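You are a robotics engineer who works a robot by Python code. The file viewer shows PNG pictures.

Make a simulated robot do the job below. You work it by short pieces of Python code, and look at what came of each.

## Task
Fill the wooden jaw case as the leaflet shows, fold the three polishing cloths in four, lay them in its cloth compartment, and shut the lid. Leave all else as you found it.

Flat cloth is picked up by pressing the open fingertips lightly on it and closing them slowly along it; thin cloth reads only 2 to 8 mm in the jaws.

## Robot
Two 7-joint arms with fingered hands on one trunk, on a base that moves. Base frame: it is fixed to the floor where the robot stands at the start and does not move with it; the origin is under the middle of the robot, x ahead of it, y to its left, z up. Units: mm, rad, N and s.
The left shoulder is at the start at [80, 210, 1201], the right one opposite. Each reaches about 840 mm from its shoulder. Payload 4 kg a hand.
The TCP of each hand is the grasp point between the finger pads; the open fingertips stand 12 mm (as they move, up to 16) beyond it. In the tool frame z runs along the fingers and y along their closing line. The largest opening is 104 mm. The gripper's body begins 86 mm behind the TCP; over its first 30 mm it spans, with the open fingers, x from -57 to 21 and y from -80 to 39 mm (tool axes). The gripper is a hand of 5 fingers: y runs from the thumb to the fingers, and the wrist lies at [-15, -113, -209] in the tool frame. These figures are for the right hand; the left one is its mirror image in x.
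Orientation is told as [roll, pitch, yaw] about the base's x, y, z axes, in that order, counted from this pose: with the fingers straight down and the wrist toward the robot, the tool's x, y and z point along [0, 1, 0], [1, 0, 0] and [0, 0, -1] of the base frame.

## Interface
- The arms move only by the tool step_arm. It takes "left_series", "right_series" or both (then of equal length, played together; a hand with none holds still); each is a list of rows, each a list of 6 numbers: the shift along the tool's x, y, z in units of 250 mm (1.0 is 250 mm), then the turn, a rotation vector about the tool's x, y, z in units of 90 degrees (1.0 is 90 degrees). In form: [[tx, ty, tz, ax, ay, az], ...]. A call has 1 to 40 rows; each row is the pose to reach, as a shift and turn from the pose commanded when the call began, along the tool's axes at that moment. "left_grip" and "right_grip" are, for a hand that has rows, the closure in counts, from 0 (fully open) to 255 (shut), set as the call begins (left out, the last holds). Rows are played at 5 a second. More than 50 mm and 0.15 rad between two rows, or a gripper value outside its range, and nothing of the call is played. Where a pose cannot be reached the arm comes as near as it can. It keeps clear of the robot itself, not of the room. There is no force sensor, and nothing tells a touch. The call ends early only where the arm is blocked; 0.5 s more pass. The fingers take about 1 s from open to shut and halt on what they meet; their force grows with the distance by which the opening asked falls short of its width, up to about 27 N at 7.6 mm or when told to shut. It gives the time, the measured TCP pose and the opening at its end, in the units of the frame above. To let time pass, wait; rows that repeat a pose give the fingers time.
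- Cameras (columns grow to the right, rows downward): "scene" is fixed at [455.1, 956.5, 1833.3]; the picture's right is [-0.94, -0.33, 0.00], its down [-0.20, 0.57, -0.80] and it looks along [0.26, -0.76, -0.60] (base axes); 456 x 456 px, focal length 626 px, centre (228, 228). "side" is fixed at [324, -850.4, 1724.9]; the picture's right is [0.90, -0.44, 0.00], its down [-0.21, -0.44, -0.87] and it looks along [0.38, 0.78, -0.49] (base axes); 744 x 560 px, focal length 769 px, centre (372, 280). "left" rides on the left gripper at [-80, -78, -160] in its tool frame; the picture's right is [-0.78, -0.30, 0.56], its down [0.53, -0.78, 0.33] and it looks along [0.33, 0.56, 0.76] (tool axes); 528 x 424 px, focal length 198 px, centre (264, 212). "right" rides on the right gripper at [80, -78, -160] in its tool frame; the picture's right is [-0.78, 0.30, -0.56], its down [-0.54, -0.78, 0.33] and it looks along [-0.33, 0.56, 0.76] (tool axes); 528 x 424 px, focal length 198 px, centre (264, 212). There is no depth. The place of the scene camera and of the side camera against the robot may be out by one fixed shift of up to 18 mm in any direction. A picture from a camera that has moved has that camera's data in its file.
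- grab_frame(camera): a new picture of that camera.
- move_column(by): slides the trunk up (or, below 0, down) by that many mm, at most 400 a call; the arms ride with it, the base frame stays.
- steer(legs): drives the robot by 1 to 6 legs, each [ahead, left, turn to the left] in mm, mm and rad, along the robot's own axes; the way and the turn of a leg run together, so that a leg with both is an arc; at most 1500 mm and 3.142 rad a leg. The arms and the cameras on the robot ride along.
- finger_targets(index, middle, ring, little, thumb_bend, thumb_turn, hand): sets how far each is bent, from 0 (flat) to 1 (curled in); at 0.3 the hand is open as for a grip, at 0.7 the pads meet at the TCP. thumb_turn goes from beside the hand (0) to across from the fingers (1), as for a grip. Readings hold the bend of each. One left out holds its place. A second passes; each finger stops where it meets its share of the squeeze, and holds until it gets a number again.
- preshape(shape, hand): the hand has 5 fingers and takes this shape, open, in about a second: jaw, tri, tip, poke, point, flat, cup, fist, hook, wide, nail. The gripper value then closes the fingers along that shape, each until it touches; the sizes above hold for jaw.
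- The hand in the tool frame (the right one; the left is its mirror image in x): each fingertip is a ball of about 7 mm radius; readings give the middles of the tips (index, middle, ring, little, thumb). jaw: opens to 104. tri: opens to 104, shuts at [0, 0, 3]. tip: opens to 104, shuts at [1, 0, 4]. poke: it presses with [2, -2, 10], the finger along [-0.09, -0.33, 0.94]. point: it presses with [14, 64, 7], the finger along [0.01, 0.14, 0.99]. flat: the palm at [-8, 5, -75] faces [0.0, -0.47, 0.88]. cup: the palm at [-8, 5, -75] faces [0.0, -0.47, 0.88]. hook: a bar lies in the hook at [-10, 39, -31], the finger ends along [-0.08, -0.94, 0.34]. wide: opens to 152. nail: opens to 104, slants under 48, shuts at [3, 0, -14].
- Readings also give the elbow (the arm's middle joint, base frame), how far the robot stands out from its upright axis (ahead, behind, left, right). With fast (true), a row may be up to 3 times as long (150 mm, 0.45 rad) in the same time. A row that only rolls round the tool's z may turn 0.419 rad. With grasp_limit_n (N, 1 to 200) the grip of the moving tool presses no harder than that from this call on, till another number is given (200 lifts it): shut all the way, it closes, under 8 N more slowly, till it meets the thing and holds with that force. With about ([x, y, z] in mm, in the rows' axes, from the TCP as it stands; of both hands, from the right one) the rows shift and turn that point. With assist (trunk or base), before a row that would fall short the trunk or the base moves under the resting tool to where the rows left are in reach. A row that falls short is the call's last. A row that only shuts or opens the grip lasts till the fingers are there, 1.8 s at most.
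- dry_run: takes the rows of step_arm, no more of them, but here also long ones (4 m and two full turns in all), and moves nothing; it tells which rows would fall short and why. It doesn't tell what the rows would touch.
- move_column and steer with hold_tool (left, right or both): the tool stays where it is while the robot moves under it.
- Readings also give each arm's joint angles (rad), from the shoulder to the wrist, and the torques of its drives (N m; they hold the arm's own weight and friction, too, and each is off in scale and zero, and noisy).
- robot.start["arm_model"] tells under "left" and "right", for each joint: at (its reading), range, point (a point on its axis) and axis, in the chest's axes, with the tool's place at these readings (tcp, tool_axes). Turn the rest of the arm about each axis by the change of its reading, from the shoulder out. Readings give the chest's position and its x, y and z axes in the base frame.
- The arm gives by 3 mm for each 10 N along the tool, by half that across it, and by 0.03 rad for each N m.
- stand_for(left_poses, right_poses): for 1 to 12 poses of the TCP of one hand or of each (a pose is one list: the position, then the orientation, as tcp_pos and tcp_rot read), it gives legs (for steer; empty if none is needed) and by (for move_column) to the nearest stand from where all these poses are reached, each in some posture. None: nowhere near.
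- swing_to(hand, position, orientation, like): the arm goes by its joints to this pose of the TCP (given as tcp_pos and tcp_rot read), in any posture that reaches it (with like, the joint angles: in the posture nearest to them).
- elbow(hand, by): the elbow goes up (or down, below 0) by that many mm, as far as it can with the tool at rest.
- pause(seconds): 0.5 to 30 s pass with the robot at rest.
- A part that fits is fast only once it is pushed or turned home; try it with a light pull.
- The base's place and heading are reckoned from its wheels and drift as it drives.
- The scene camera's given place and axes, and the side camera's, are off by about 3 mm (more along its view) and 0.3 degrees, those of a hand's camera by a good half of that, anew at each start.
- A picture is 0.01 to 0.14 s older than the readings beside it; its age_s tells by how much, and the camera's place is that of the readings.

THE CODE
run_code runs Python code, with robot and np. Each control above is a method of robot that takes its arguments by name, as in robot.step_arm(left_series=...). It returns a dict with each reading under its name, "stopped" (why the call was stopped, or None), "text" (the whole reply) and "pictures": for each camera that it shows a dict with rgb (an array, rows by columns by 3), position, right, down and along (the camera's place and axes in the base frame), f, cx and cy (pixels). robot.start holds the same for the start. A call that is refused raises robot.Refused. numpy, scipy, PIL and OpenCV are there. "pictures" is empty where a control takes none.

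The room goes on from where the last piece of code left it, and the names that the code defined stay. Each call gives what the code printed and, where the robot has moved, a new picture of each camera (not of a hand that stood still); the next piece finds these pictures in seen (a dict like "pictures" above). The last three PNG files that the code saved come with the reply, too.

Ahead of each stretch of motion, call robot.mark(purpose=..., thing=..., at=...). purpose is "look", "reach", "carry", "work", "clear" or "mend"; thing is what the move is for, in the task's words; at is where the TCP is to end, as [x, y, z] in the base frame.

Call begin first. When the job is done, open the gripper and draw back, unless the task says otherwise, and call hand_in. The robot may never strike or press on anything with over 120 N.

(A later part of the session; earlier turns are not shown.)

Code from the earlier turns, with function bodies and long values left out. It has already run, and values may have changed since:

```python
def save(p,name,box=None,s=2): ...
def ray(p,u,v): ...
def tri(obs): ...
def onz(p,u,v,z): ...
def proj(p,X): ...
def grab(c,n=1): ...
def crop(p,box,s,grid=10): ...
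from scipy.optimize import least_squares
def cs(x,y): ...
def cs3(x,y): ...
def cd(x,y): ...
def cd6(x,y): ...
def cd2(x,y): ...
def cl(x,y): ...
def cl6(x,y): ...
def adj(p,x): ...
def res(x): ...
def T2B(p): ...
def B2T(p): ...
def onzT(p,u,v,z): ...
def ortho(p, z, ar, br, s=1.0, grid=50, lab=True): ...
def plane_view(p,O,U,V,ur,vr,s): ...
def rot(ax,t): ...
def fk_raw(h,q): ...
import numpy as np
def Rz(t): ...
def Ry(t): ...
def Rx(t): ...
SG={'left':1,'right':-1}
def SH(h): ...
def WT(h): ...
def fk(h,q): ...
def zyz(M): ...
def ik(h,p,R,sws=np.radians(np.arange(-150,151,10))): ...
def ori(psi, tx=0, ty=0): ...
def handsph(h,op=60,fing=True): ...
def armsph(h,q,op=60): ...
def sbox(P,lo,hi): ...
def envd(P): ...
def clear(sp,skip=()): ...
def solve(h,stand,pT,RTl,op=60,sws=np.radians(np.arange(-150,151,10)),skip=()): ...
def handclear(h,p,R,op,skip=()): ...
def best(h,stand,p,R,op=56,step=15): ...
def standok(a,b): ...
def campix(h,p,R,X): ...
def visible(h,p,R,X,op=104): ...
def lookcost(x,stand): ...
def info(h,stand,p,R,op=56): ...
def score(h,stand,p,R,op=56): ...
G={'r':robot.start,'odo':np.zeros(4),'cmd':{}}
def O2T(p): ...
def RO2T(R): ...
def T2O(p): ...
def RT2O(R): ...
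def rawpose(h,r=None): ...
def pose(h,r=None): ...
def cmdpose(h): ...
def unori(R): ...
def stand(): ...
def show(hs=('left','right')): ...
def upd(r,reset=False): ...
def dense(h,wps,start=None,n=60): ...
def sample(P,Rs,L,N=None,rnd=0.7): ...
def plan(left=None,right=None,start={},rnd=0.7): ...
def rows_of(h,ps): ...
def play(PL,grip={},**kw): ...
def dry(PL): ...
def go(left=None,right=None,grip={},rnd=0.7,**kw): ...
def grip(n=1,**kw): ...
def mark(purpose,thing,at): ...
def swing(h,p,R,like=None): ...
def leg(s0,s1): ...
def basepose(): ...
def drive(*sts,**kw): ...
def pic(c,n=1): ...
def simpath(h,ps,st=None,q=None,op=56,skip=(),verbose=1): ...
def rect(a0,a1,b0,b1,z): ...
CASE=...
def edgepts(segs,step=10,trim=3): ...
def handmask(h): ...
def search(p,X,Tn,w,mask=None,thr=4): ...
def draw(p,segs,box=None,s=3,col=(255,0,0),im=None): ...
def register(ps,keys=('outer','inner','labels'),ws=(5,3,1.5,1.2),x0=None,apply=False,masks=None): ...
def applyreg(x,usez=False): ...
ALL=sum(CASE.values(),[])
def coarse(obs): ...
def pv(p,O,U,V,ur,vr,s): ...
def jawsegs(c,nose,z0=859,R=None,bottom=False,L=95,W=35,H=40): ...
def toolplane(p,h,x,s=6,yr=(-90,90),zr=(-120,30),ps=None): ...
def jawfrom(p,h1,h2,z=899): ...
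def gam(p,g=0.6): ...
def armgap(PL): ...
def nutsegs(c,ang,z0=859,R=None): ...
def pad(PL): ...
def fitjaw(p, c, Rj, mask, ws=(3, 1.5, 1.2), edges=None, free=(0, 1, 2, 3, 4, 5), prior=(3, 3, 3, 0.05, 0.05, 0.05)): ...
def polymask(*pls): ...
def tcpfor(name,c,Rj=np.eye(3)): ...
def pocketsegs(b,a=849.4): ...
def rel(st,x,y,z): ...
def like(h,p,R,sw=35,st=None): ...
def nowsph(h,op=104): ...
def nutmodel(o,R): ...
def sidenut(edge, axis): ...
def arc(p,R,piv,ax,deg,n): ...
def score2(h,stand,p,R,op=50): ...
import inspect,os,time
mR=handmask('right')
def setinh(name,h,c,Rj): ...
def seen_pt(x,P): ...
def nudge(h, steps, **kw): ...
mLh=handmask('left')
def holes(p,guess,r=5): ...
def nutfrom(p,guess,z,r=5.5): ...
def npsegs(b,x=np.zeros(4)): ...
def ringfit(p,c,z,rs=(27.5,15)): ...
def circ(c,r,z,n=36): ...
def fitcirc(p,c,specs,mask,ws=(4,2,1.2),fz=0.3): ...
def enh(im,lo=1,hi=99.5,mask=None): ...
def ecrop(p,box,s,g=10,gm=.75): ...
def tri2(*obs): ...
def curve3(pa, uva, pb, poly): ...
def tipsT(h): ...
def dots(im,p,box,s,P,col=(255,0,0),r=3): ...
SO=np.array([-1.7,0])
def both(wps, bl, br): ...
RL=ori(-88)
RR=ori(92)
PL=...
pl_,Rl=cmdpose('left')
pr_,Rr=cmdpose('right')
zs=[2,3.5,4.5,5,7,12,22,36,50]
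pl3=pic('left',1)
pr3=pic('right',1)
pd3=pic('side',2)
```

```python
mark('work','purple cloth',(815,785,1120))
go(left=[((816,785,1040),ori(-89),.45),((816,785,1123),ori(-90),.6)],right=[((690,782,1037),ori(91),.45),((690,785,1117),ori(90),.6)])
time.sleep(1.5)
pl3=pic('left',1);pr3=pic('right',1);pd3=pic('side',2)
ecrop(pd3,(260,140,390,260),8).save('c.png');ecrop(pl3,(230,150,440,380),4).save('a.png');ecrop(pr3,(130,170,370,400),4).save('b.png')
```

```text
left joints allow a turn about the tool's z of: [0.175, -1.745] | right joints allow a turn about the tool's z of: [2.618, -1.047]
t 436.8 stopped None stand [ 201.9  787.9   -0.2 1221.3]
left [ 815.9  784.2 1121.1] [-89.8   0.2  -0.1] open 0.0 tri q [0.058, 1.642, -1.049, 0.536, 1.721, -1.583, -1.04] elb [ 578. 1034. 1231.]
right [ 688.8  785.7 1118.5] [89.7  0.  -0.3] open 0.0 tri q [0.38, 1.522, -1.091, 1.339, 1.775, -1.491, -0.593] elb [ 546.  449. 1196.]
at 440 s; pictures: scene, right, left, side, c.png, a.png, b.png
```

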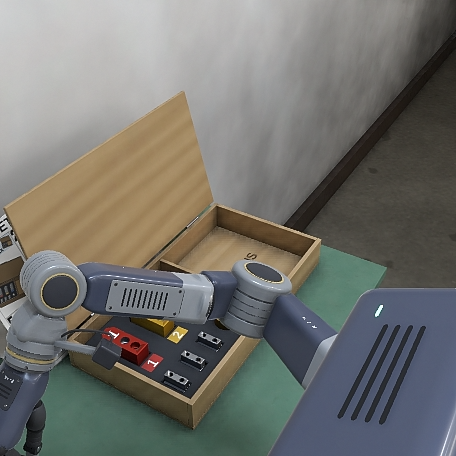

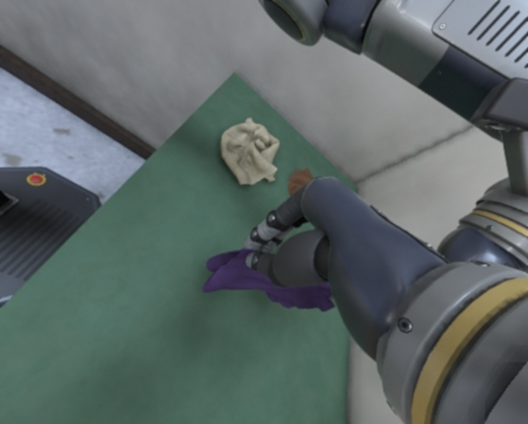

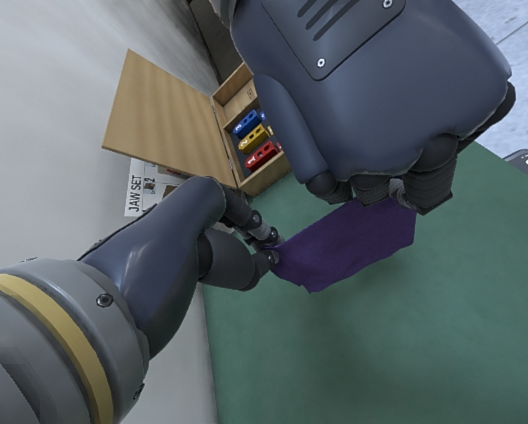

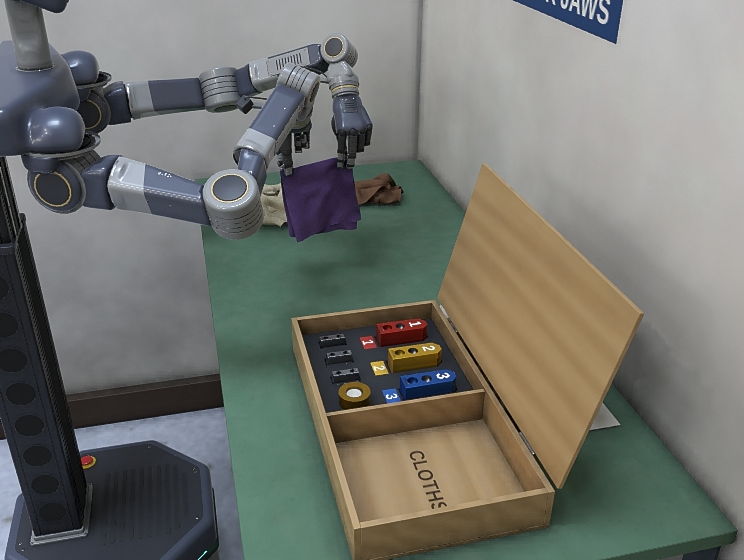

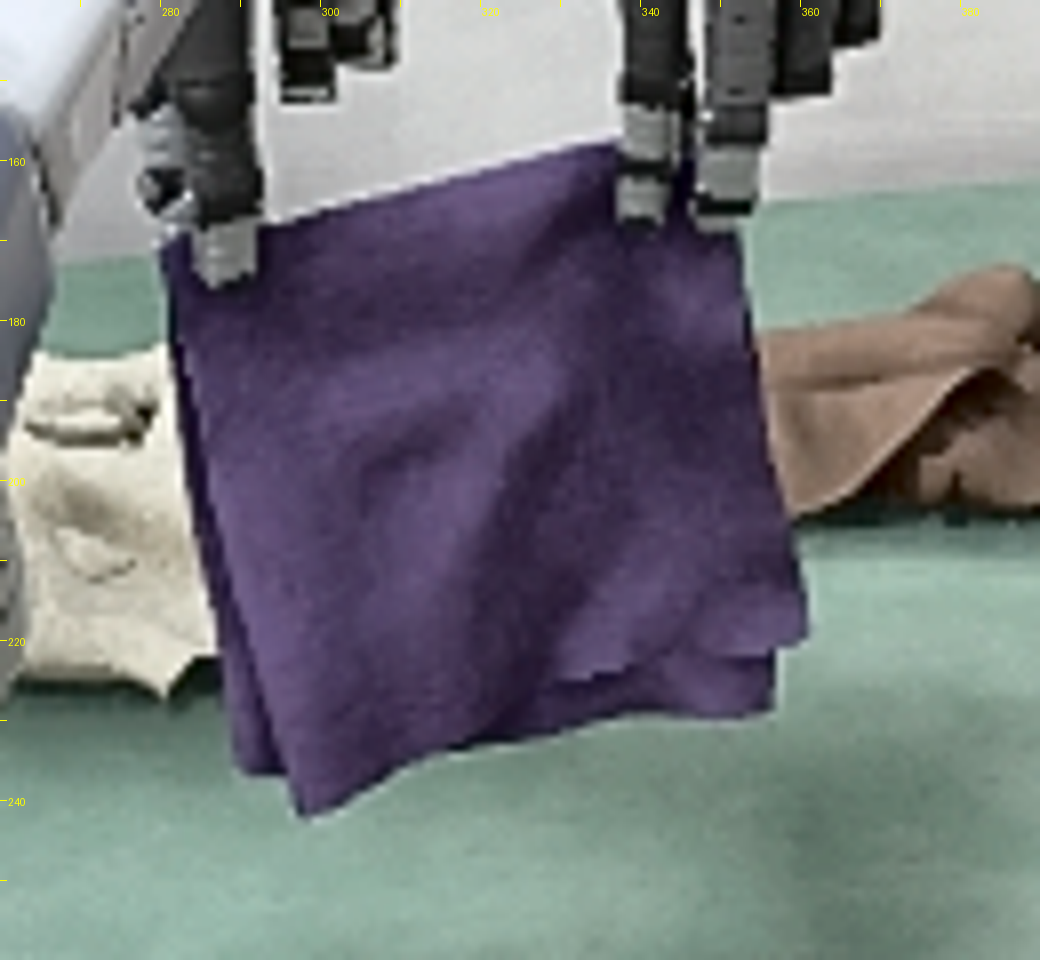

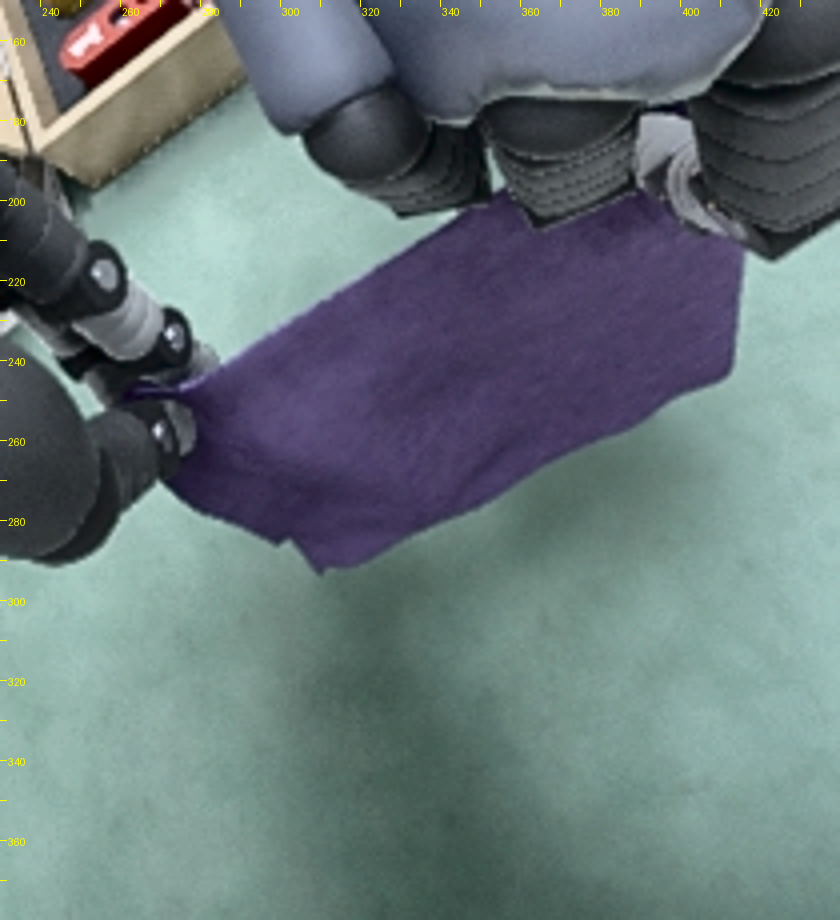

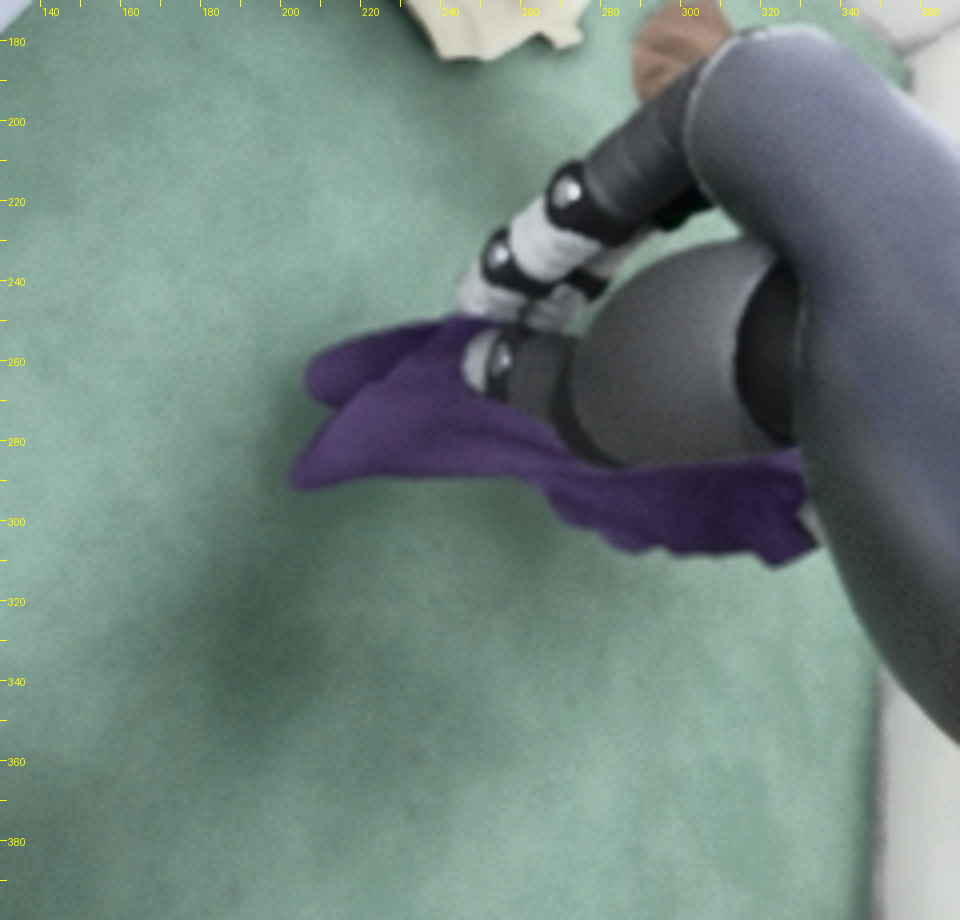

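```python
mark('carry','purple cloth',(855,200,1120))
drive((240,150,0))
pl=pic('left',1);pr=pic('right',1)
draw(pl,ALL,s=2).save('a.png');draw(pr,ALL,s=2).save('b.png')
```

```text
[[  39.44 -635.16    0.  ]]
base [241.8 170.4   1. ]
t 445.0 stopped None stand [ 247.1  167.4    0.9 1220.4]
left [ 858.2  175.1 1123.4] [-88.7   0.1  -0.1] open 0.0 tri q [0.058, 1.644, -1.049, 0.534, 1.721, -1.583, -1.04] elb [ 613.  421. 1231.]
right [ 732.   175.5 1118.8] [90.9  0.1 -0.2] open 0.0 tri q [0.379, 1.522, -1.091, 1.337, 1.775, -1.491, -0.593] elb [ 598. -164. 1198.]
at 446 s; pictures: scene, right, left, side, a.png, b.png
```

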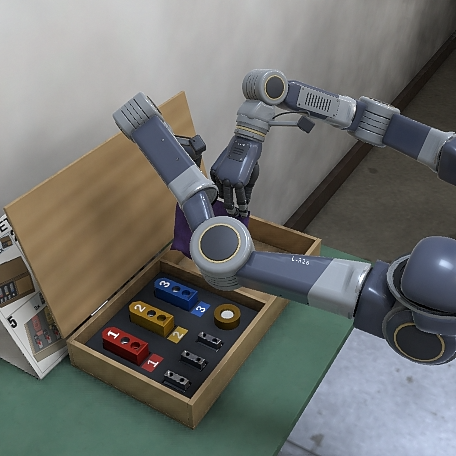

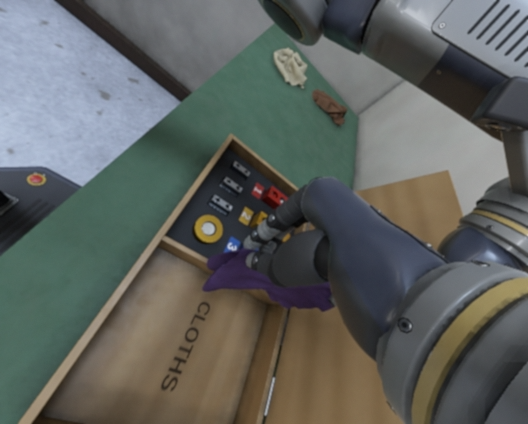

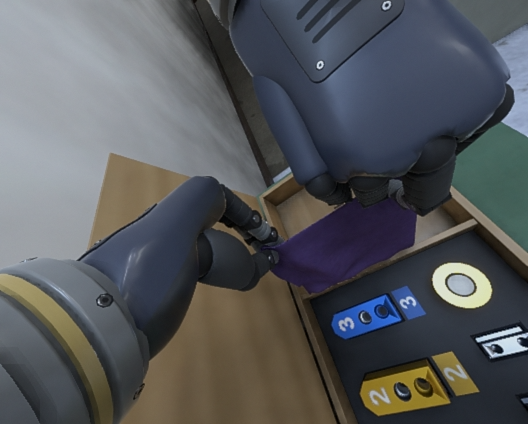

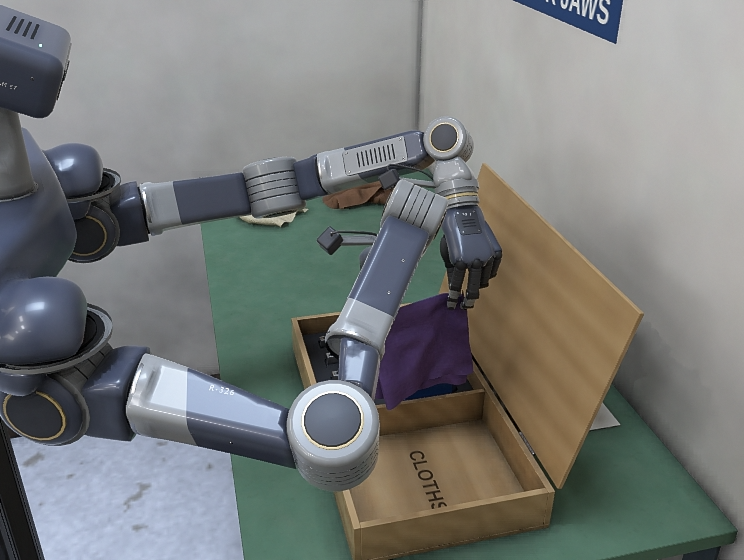

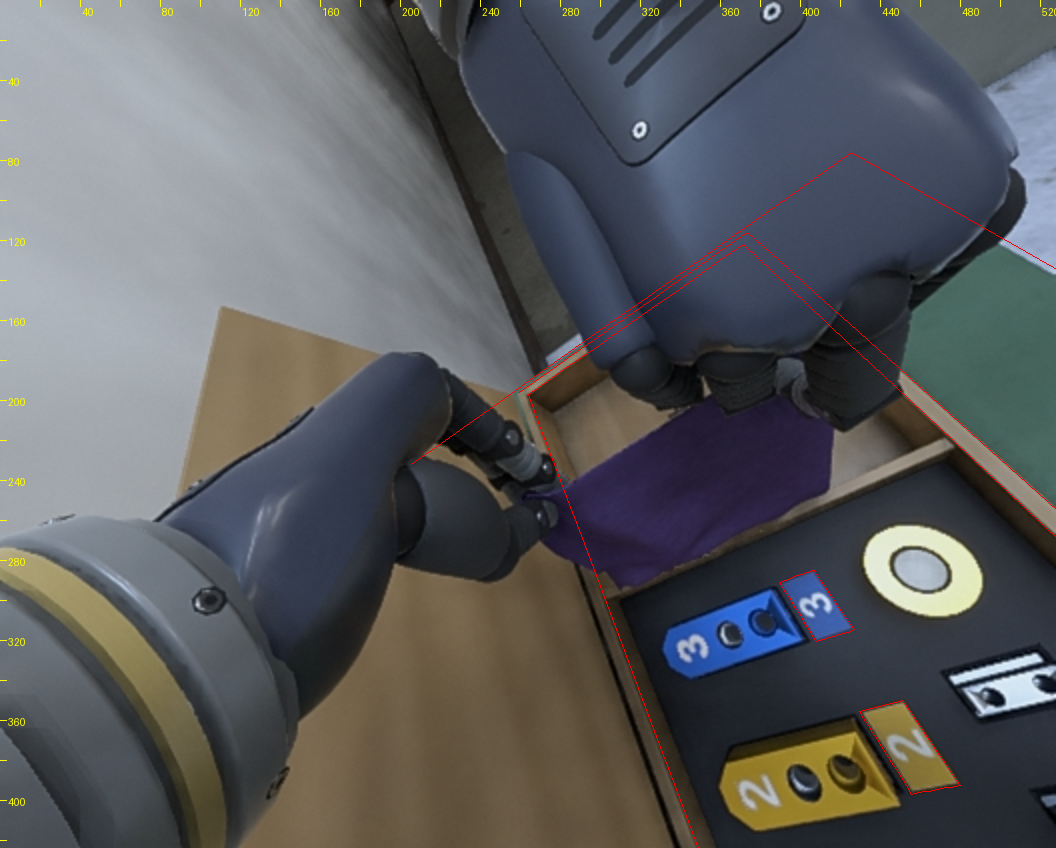

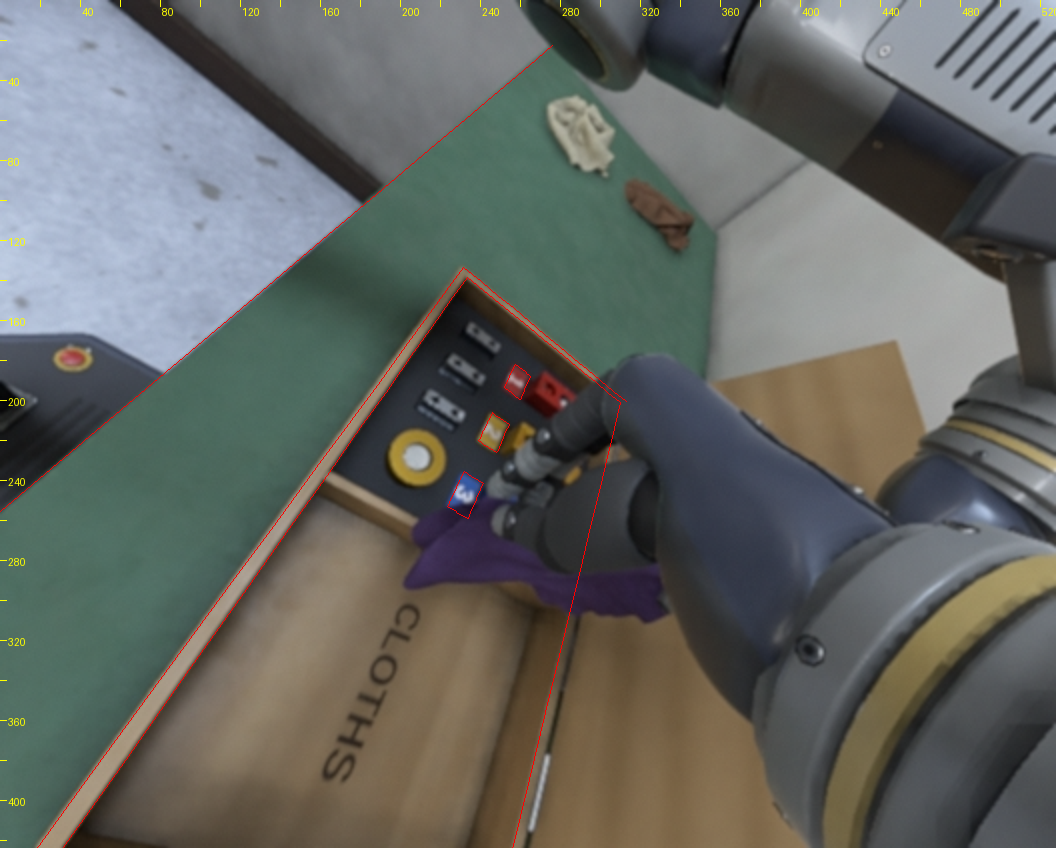

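```python
mC=np.zeros((424,528),bool);mC[230:320,195:340]=True;mC2=np.zeros((424,528),bool);mC2[:300,250:420]=True;mC2[:215,250:]=True
x=register([pl,pr],masks=[mLh|mC2,mR|mC],keys=('outer','inner','labels'),ws=(3,1.5,1.2),apply=True);show()
def sweep(aL,aR,pts):
    return dict(left=[((aL,b,z+2),ori(-90,tx),v) for b,z,tx,v in pts],right=[((aR,b,z),ori(90,0),v) for b,z,tx,v in pts])
pts=[(225,1108,0,.5),(205,1066,0,.45),(135,1018,-5,.45),(62,950,-12,.45),(18,902,-15,.4),(8,886,-15,.3)]
PL=plan(**sweep(828,702,pts))
for h in SG:simpath(h,PL[h],op=5)
print(armgap(PL));dry(PL)
```

```text
case seen shifted by [-1.19 -0.81 -0.62  1.71] n 213 med 0.18
odo [22.197 38.803  0.    -0.044]
t 445.0 stopped None stand [ 248.2  169.2    0.8 1220.4]
left [ 859.3  175.8 1123.4] [-88.8   0.1  -0.1] open 0.0 tri q [0.058, 1.644, -1.049, 0.534, 1.721, -1.583, -1.04] elb [ 614.  422. 1231.]
right [ 733.1  176.4 1118.8] [90.8  0.1 -0.2] open 0.0 tri q [0.379, 1.522, -1.091, 1.337, 1.775, -1.491, -0.593] elb [ 598. -163. 1198.]
left rows 22 clear (5.0, 'case', 5, 21) margin (0.36, 4, 21) end sw 63 [-0.21  1.21 -1.16  0.39  1.96 -1.02 -1.36]
right rows 22 clear (6.0, 'case', 3, 21) margin (0.52, 6, 0) end sw 66 [ 0.98  1.06 -1.48  1.5   1.63 -1.31 -1.13]
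[44, 44, 44, 44, 44, 44, 44, 45, 45, 45, 46, 46, 47, 47, 46, 46, 46, 46, 46, 46, 46, 46]
['every row is in reach']
at 446 s; pictures: scene, side
```

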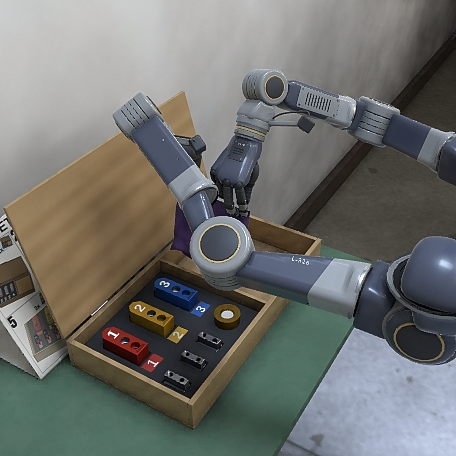

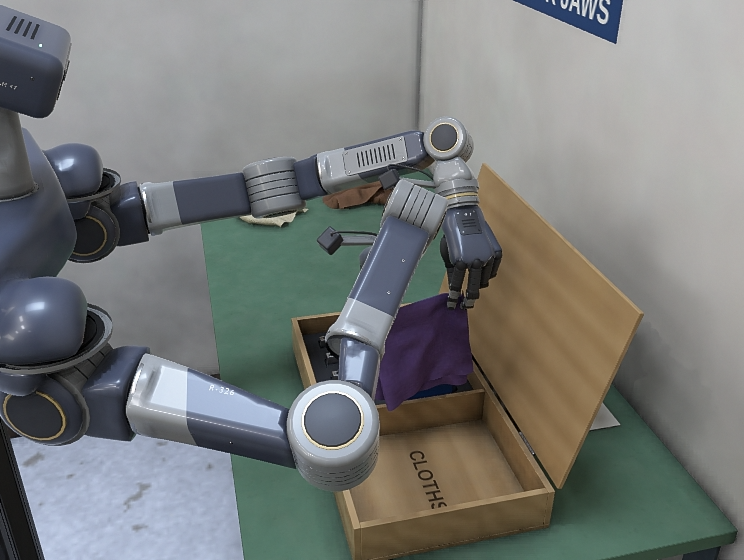

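```python
tri2((pd3,298+SO[0],242),(pr3,202,290));tri2((pd3,290+SO[0],236),(pr3,207,264));tri2((pd3,361+SO[0],220),(pr3,324,311));tri2((pd3,356+SO[0],229),(pl3,310,293))
pts=[(236,1108,0,.5),(228,1070,0,.45),(140,1020,-5,.45),(68,950,-12,.45),(26,902,-15,.4),(17,887,-15,.3)]
PL=plan(**sweep(828,702,pts))
for h in SG:simpath(h,PL[h],op=26)
```

```text
[699.7 754.9 959.6] miss [0.3, 0.3]
[688.4 792.8 957.9] miss [1.2, 1.2]
[ 866.4  785.5 1008.5] miss [30.0, 30.0]
[849.6 809.7 951.8] miss [6.8, 6.8]
left rows 22 clear (4.9, 'case', 6, 21) margin (0.4, 4, 21) end sw 63 [-0.17  1.2  -1.17  0.44  1.95 -1.02 -1.35]
right rows 22 clear (7.0, 'case', 3, 21) margin (0.52, 6, 0) end sw 66 [ 0.96  1.06 -1.49  1.51  1.63 -1.3  -1.11]
at 446 s; pictures: none, as the robot has not moved
```

```python
pts=[(246,1108,0,.55),(240,1076,0,.45),(140,1018,-5,.45),(68,950,-12,.45),(26,902,-15,.4),(17,887,-15,.3)]
PL=plan(**sweep(828,702,pts))
mark('carry','purple cloth',(828,17,889))
play(PL);show();time.sleep(1)
pl3=pic('left',1);pr3=pic('right',1);ps3=pic('scene',2)
ecrop(ps3,(170,180,330,320),6).save('a.png')
```

```text
left joints allow a turn about the tool's z of: [0.175, -2.618] | right joints allow a turn about the tool's z of: [2.443, -2.269]
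t 451.4 stopped None stand [ 246.3  167.8    0.8 1219.8]
left [829.2  17.3 887.9] [-90.2 -14.8   0.2] open 0.0 tri q [-0.216, 1.178, -0.939, 0.389, 1.744, -1.077, -1.365] elb [ 590.  341. 1097.]
right [703.9  17.4 887.8] [90.  -0.1  0.1] open 0.0 tri q [0.939, 1.018, -1.412, 1.494, 1.578, -1.358, -1.112] elb [ 463. -251. 1061.]
at 452 s; pictures: scene, right, left, side, a.png
```

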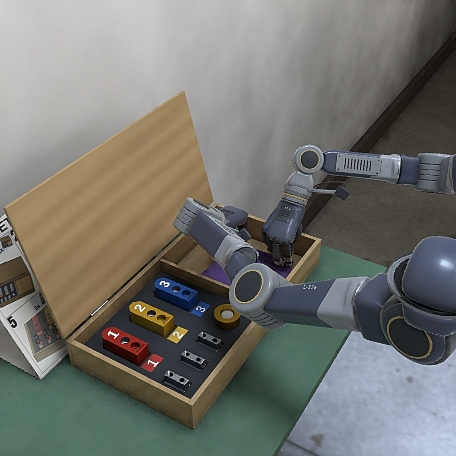

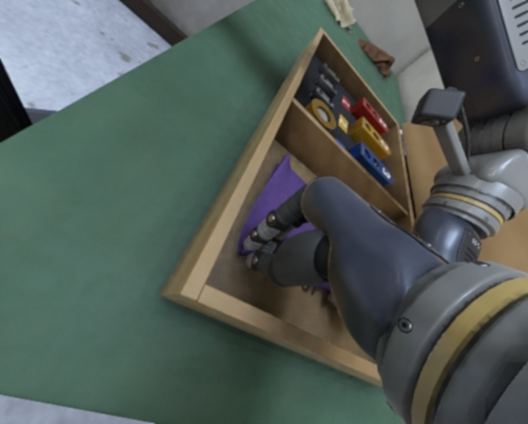

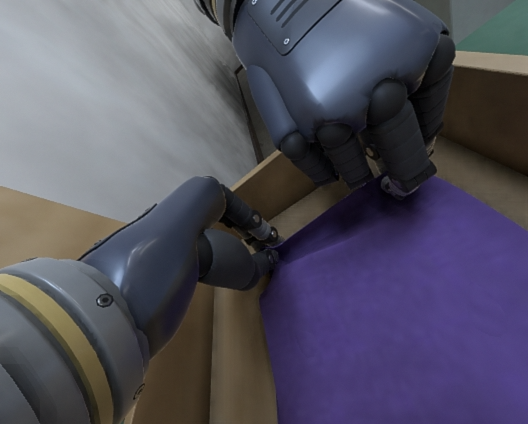

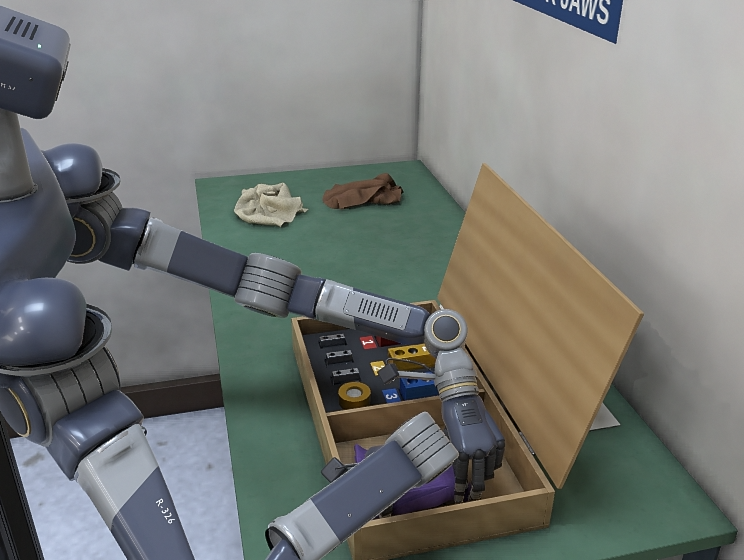

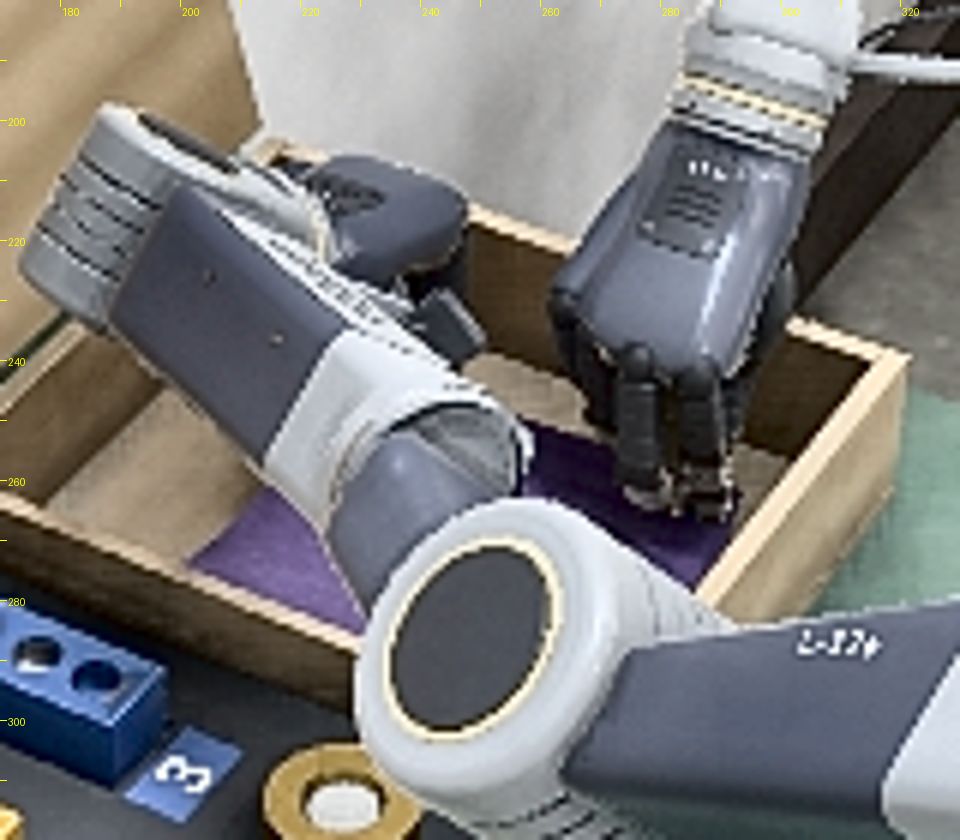

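```python
mark('clear','purple cloth',(760,330,1080))
grip(left=192,right=192,n=2)
pl_,Rl=cmdpose('left');pr_,Rr=cmdpose('right');st=stand()
PL=plan(left=[(pl_+[0,2,35],Rl,.35),(pl_+[-5,25,100],ori(-85,-12),.7),((790,200,1060),ori(-50,-5)),(rel(st,450,300,1090),ori(0,0))],right=[(pr_+[0,0,35],Rr,.35),(pr_+[0,-5,100],ori(85),.7),((700,30,1040),ori(62)),(rel(st,470,-40,1070),ori(45))])
for h in SG:simpath(h,PL[h],op=26)
print(armgap(PL))
play(PL);show();time.sleep(1)
ps3=pic('scene',3);pd3=pic('side',3);pr3=pic('right',2)
ecrop(pd3,(320,380,560,560),4.5).save('a.png');ortho(gam(pr3,.8),875,(640,940),(-60,220),3).save('b.png')
```

```text
left joints allow a turn about the tool's z of: [0.175, -2.618] | right joints allow a turn about the tool's z of: [2.443, -2.269]
t 453.8 stopped None stand [ 246.5  167.9    0.8 1219.8]
left [829.2  18.6 888.1] [-90.3 -14.8   0.3] open 25.7 tri q [-0.209, 1.175, -0.941, 0.403, 1.74, -1.075, -1.358] elb [ 589.  345. 1093.]
right [703.8  17.1 888.3] [90.  -0.1  0.1] open 28.3 tri q [0.937, 1.018, -1.412, 1.496, 1.576, -1.356, -1.107] elb [ 462. -255. 1060.]
left rows 18 clear (9.6, 'case', 6, 0) margin (0.27, 6, 17) end sw 51 [ 1.17  1.2  -0.93  2.01  1.07 -1.73  0.48]
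right rows 18 clear (11.7, 'case', 3, 0) margin (0.52, 6, 17) end sw 60 [ 0.55  1.29 -1.09  1.83  1.16 -1.49  0.34]
[46, 46, 46, 45, 41, 38, 47, 64, 82, 99, 117, 136, 160, 187, 195, 200, 206, 208]
left joints allow a turn about the tool's z of: [2.269, -1.047] | right joints allow a turn about the tool's z of: [2.793, -2.967]
t 458.6 stopped None stand [ 245.1  170.5    0.8 1221.1]
left [ 691.3  474.1 1090.3] [-0.1 -0.  -0.1] open 26.4 tri q [1.278, 1.379, -1.093, 2.009, 1.208, -1.55, 0.572] elb [ 380.  669. 1152.]
right [ 718.6  134.3 1070.5] [45.  -0.1  0.2] open 28.3 tri q [0.634, 1.45, -1.243, 1.824, 1.292, -1.312, 0.382] elb [ 555. -229. 1181.]
at 459 s; pictures: scene, right, left, side, a.png, b.png
```

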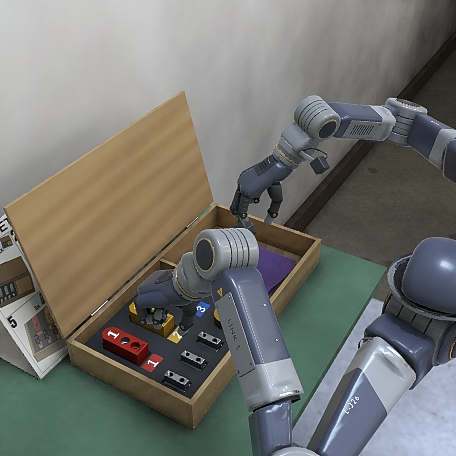

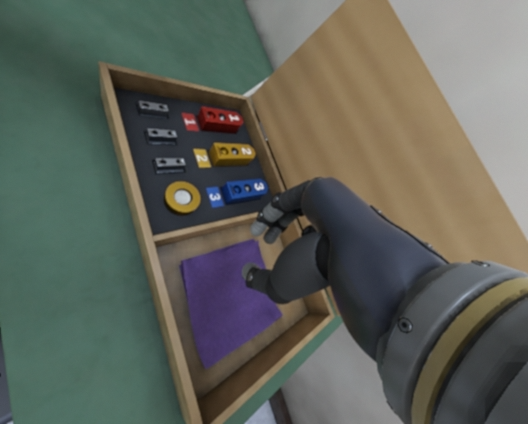

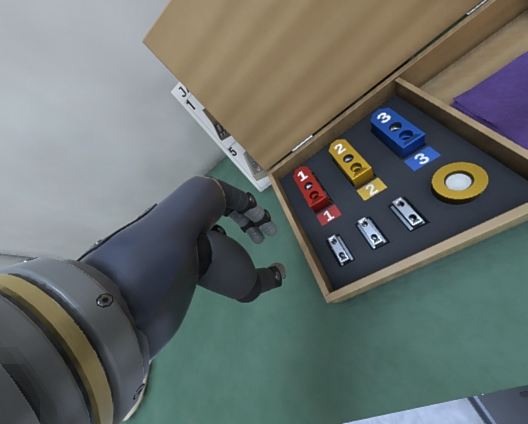

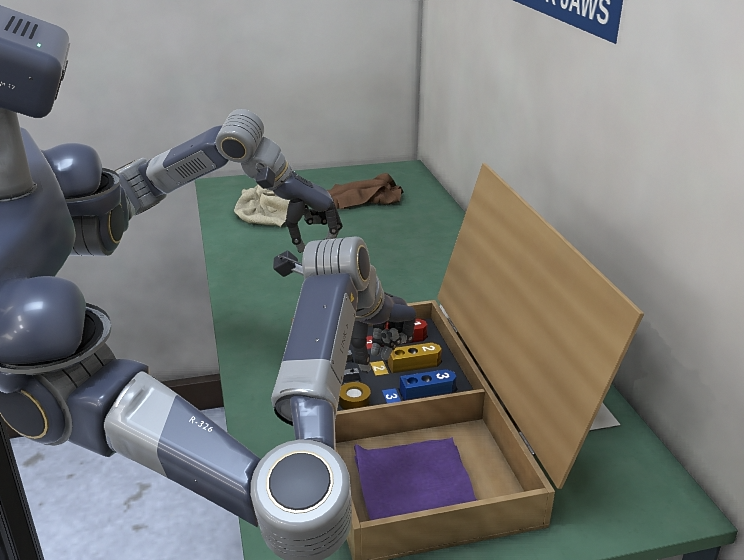

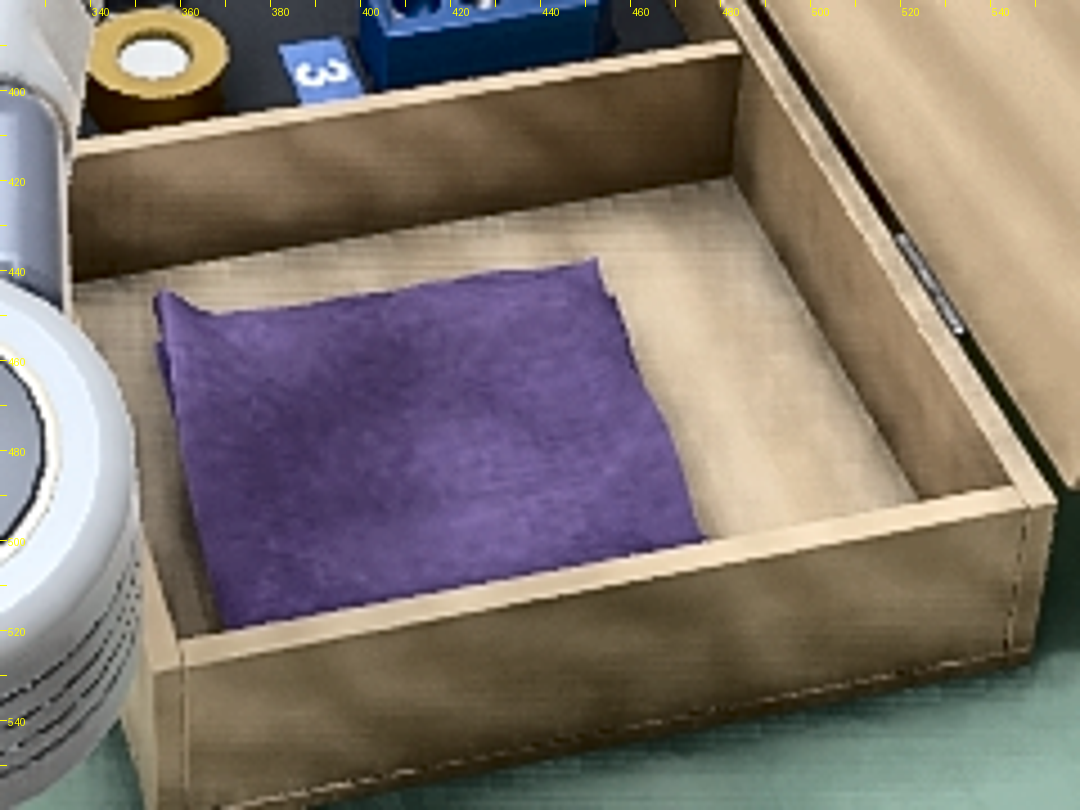

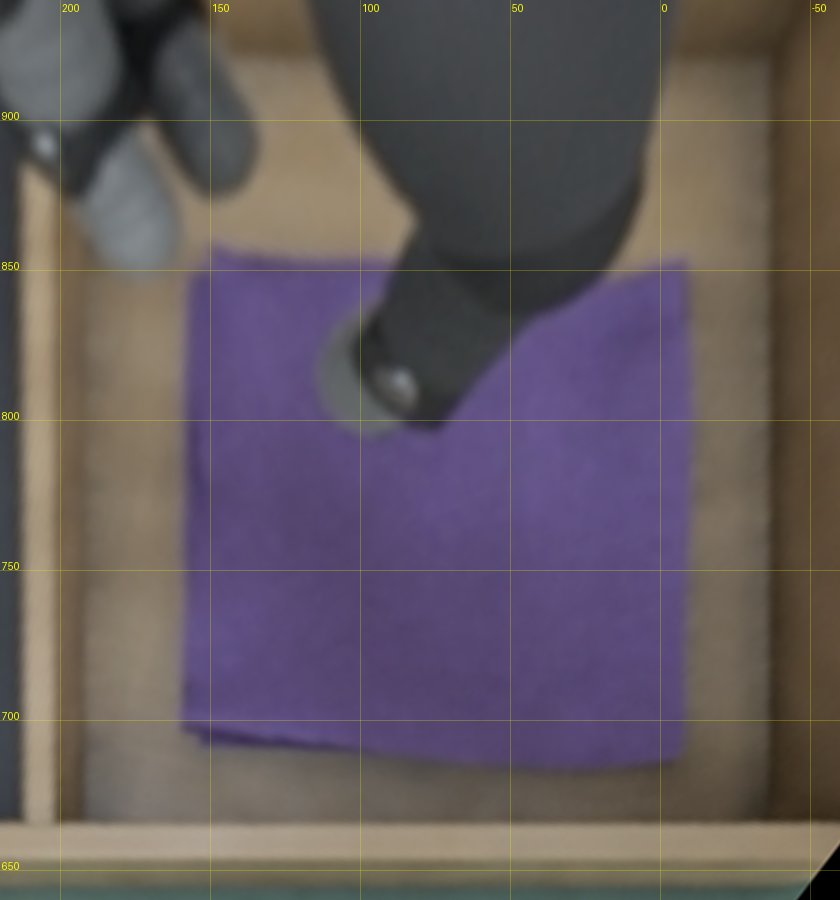

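```python
mark('reach','cream cloth',(650,1110,1090))
drive((200,820,0))
pl=pic('left',3);pr=pic('right',3)
x=register([pl,pr],keys=('outer','inner','table'),masks=[mLh,mR],ws=(10,6,3,1.5,1.2))
sg=[(seen_pt(x,a),seen_pt(x,b)) for a,b in ALL]
draw(pl,sg,s=2).save('a.png');draw(pr,sg,s=2).save('b.png')
```

```text
[[-37.77 648.19  -0.02]]
base [195.8 814.1   1. ]
t 462.4 stopped None stand [ 200.3  812.4    1.  1221.2]
left [ 645.1 1114.4 1090.4] [-0.1  0.   0.1] open 26.4 tri q [1.276, 1.379, -1.093, 2.009, 1.206, -1.55, 0.572] elb [ 336. 1310. 1154.]
right [ 671.6  775.9 1069.8] [45.2 -0.1  0.1] open 28.3 tri q [0.634, 1.449, -1.243, 1.826, 1.29, -1.312, 0.382] elb [ 511.  418. 1178.]
case seen shifted by [5.5  8.77 8.41 5.61] n 146 med 0.19
at 462 s; pictures: scene, right, left, side, a.png, b.png
```

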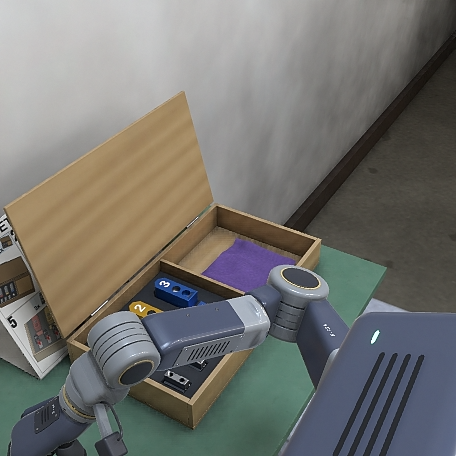

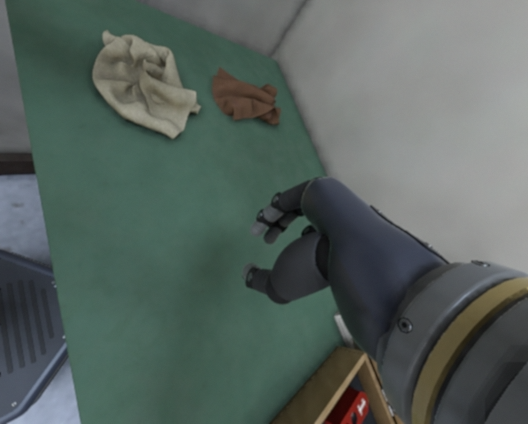

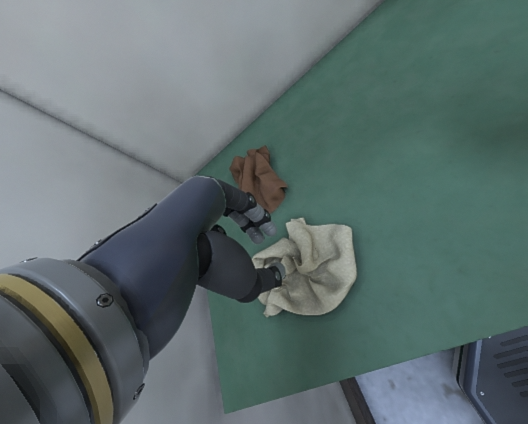

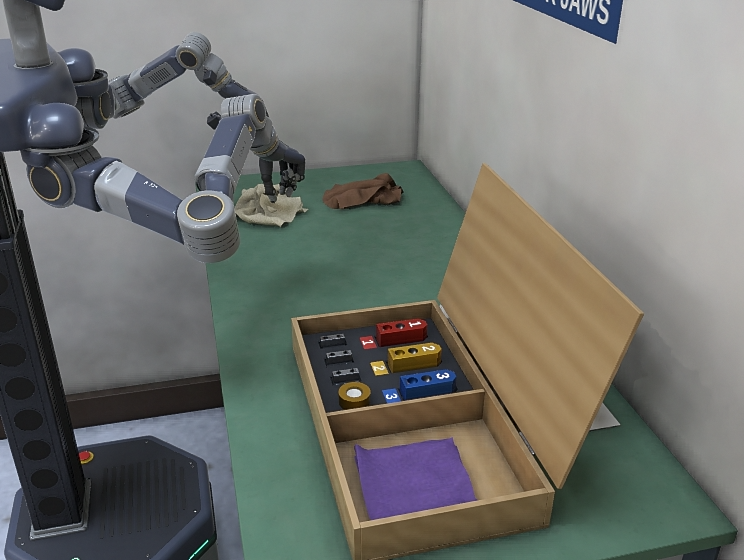

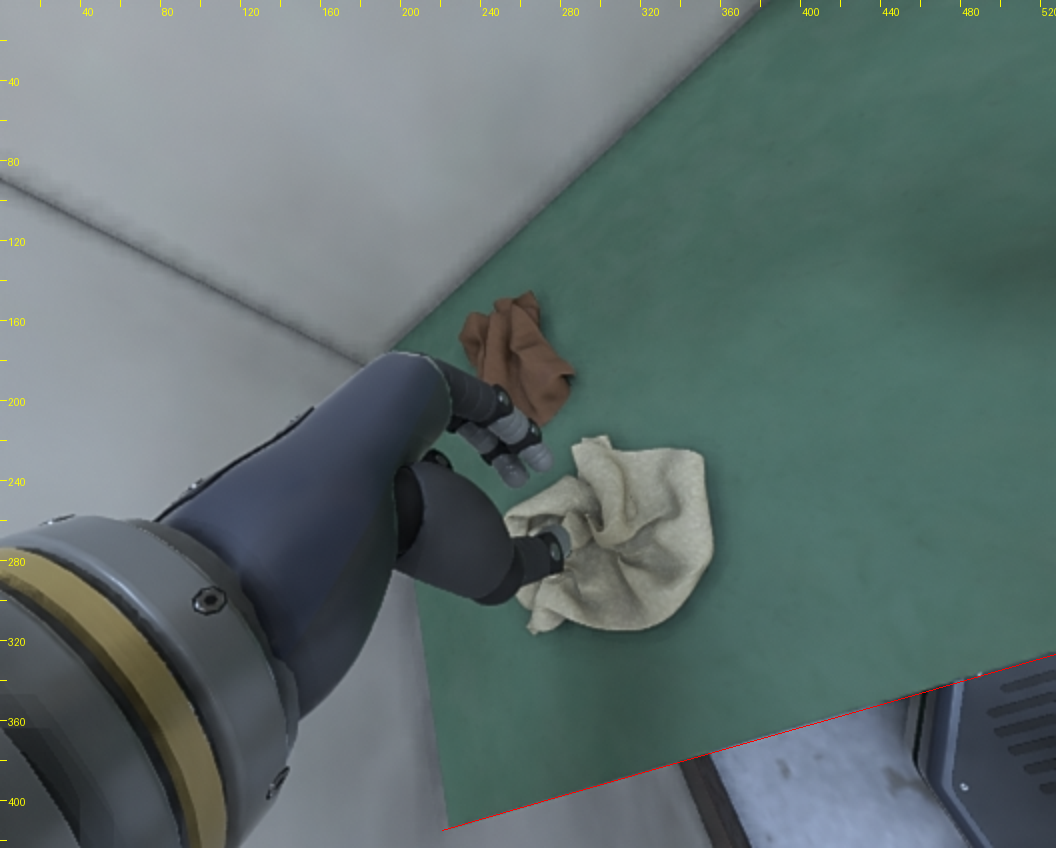

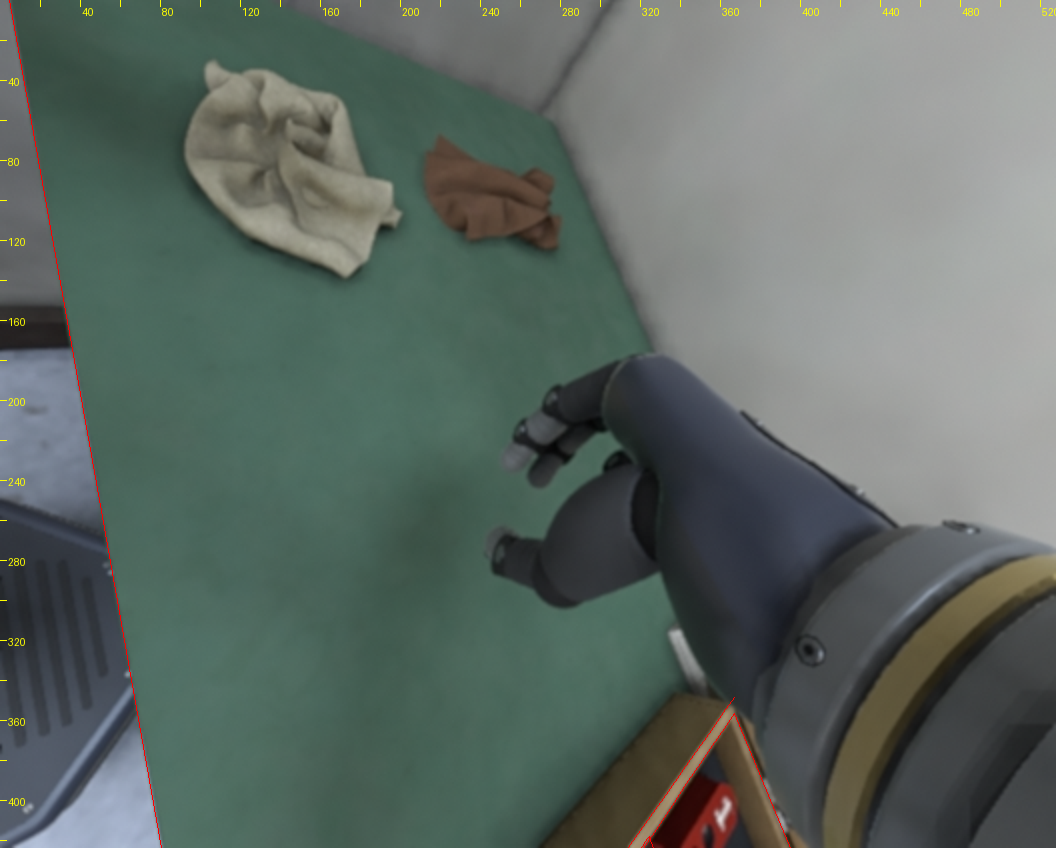

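```python
def register2(ps,masks,keys=('outer','inner','table'),ws=(10,6,3,1.5,1.2),z=2,apply=False,x0=None):
    X,Tn=edgepts(sum([CASE[k] for k in keys],[]));c=np.array([790,220,900.]);x=np.zeros(3) if x0 is None else np.array(x0,float)
    f=lambda x,X:(X-c)@Rz(x[2]/1000).T+c+[x[0],x[1],z]
    for w in ws:
        M=[search(p,f(x,X),Tn,w,m) for p,m in zip(ps,masks)]
        so=least_squares(lambda x:np.concatenate([((proj(p,T2B(f(x,X[ok])))-uv[ok])*n[ok]).sum(1) for p,(uv,n,ok) in zip(ps,M)]),x,loss='cauchy',f_scale=w/4);x=so.x
    x=np.array([x[0],x[1],z,x[2]]);print('shift',x.round(2),len(so.fun),np.median(np.abs(so.fun)).round(2))
    if apply:applyreg(x)
    return x
register2([pl,pr],[mLh,mR],apply=True);show()
pl=pic('left',8);pr=pic('right',8);pd=pic('side',6)
ecrop(pl,(240,205,370,330),8,10,1.1).save('a.png');ecrop(pr,(85,20,215,148),8,10,1.1).save('b.png');ecrop(pd,(225,175,320,235),11,10,1.1).save('c.png')
```

```text
shift [4.62 2.83 2.   5.73] 148 0.18
odo [16.53  40.406  0.    -0.05 ]
t 462.4 stopped None stand [ 199.1  813.     0.7 1221.2]
left [ 645.5 1112.4 1090.4] [-0.4  0.   0.1] open 26.4 tri q [1.276, 1.379, -1.093, 2.009, 1.206, -1.55, 0.572] elb [ 338. 1309. 1154.]
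right [ 670.1  773.7 1069.8] [44.9 -0.1  0.1] open 28.3 tri q [0.634, 1.449, -1.243, 1.826, 1.29, -1.312, 0.382] elb [ 507.  417. 1178.]
at 462 s; pictures: a.png, b.png, c.png
```

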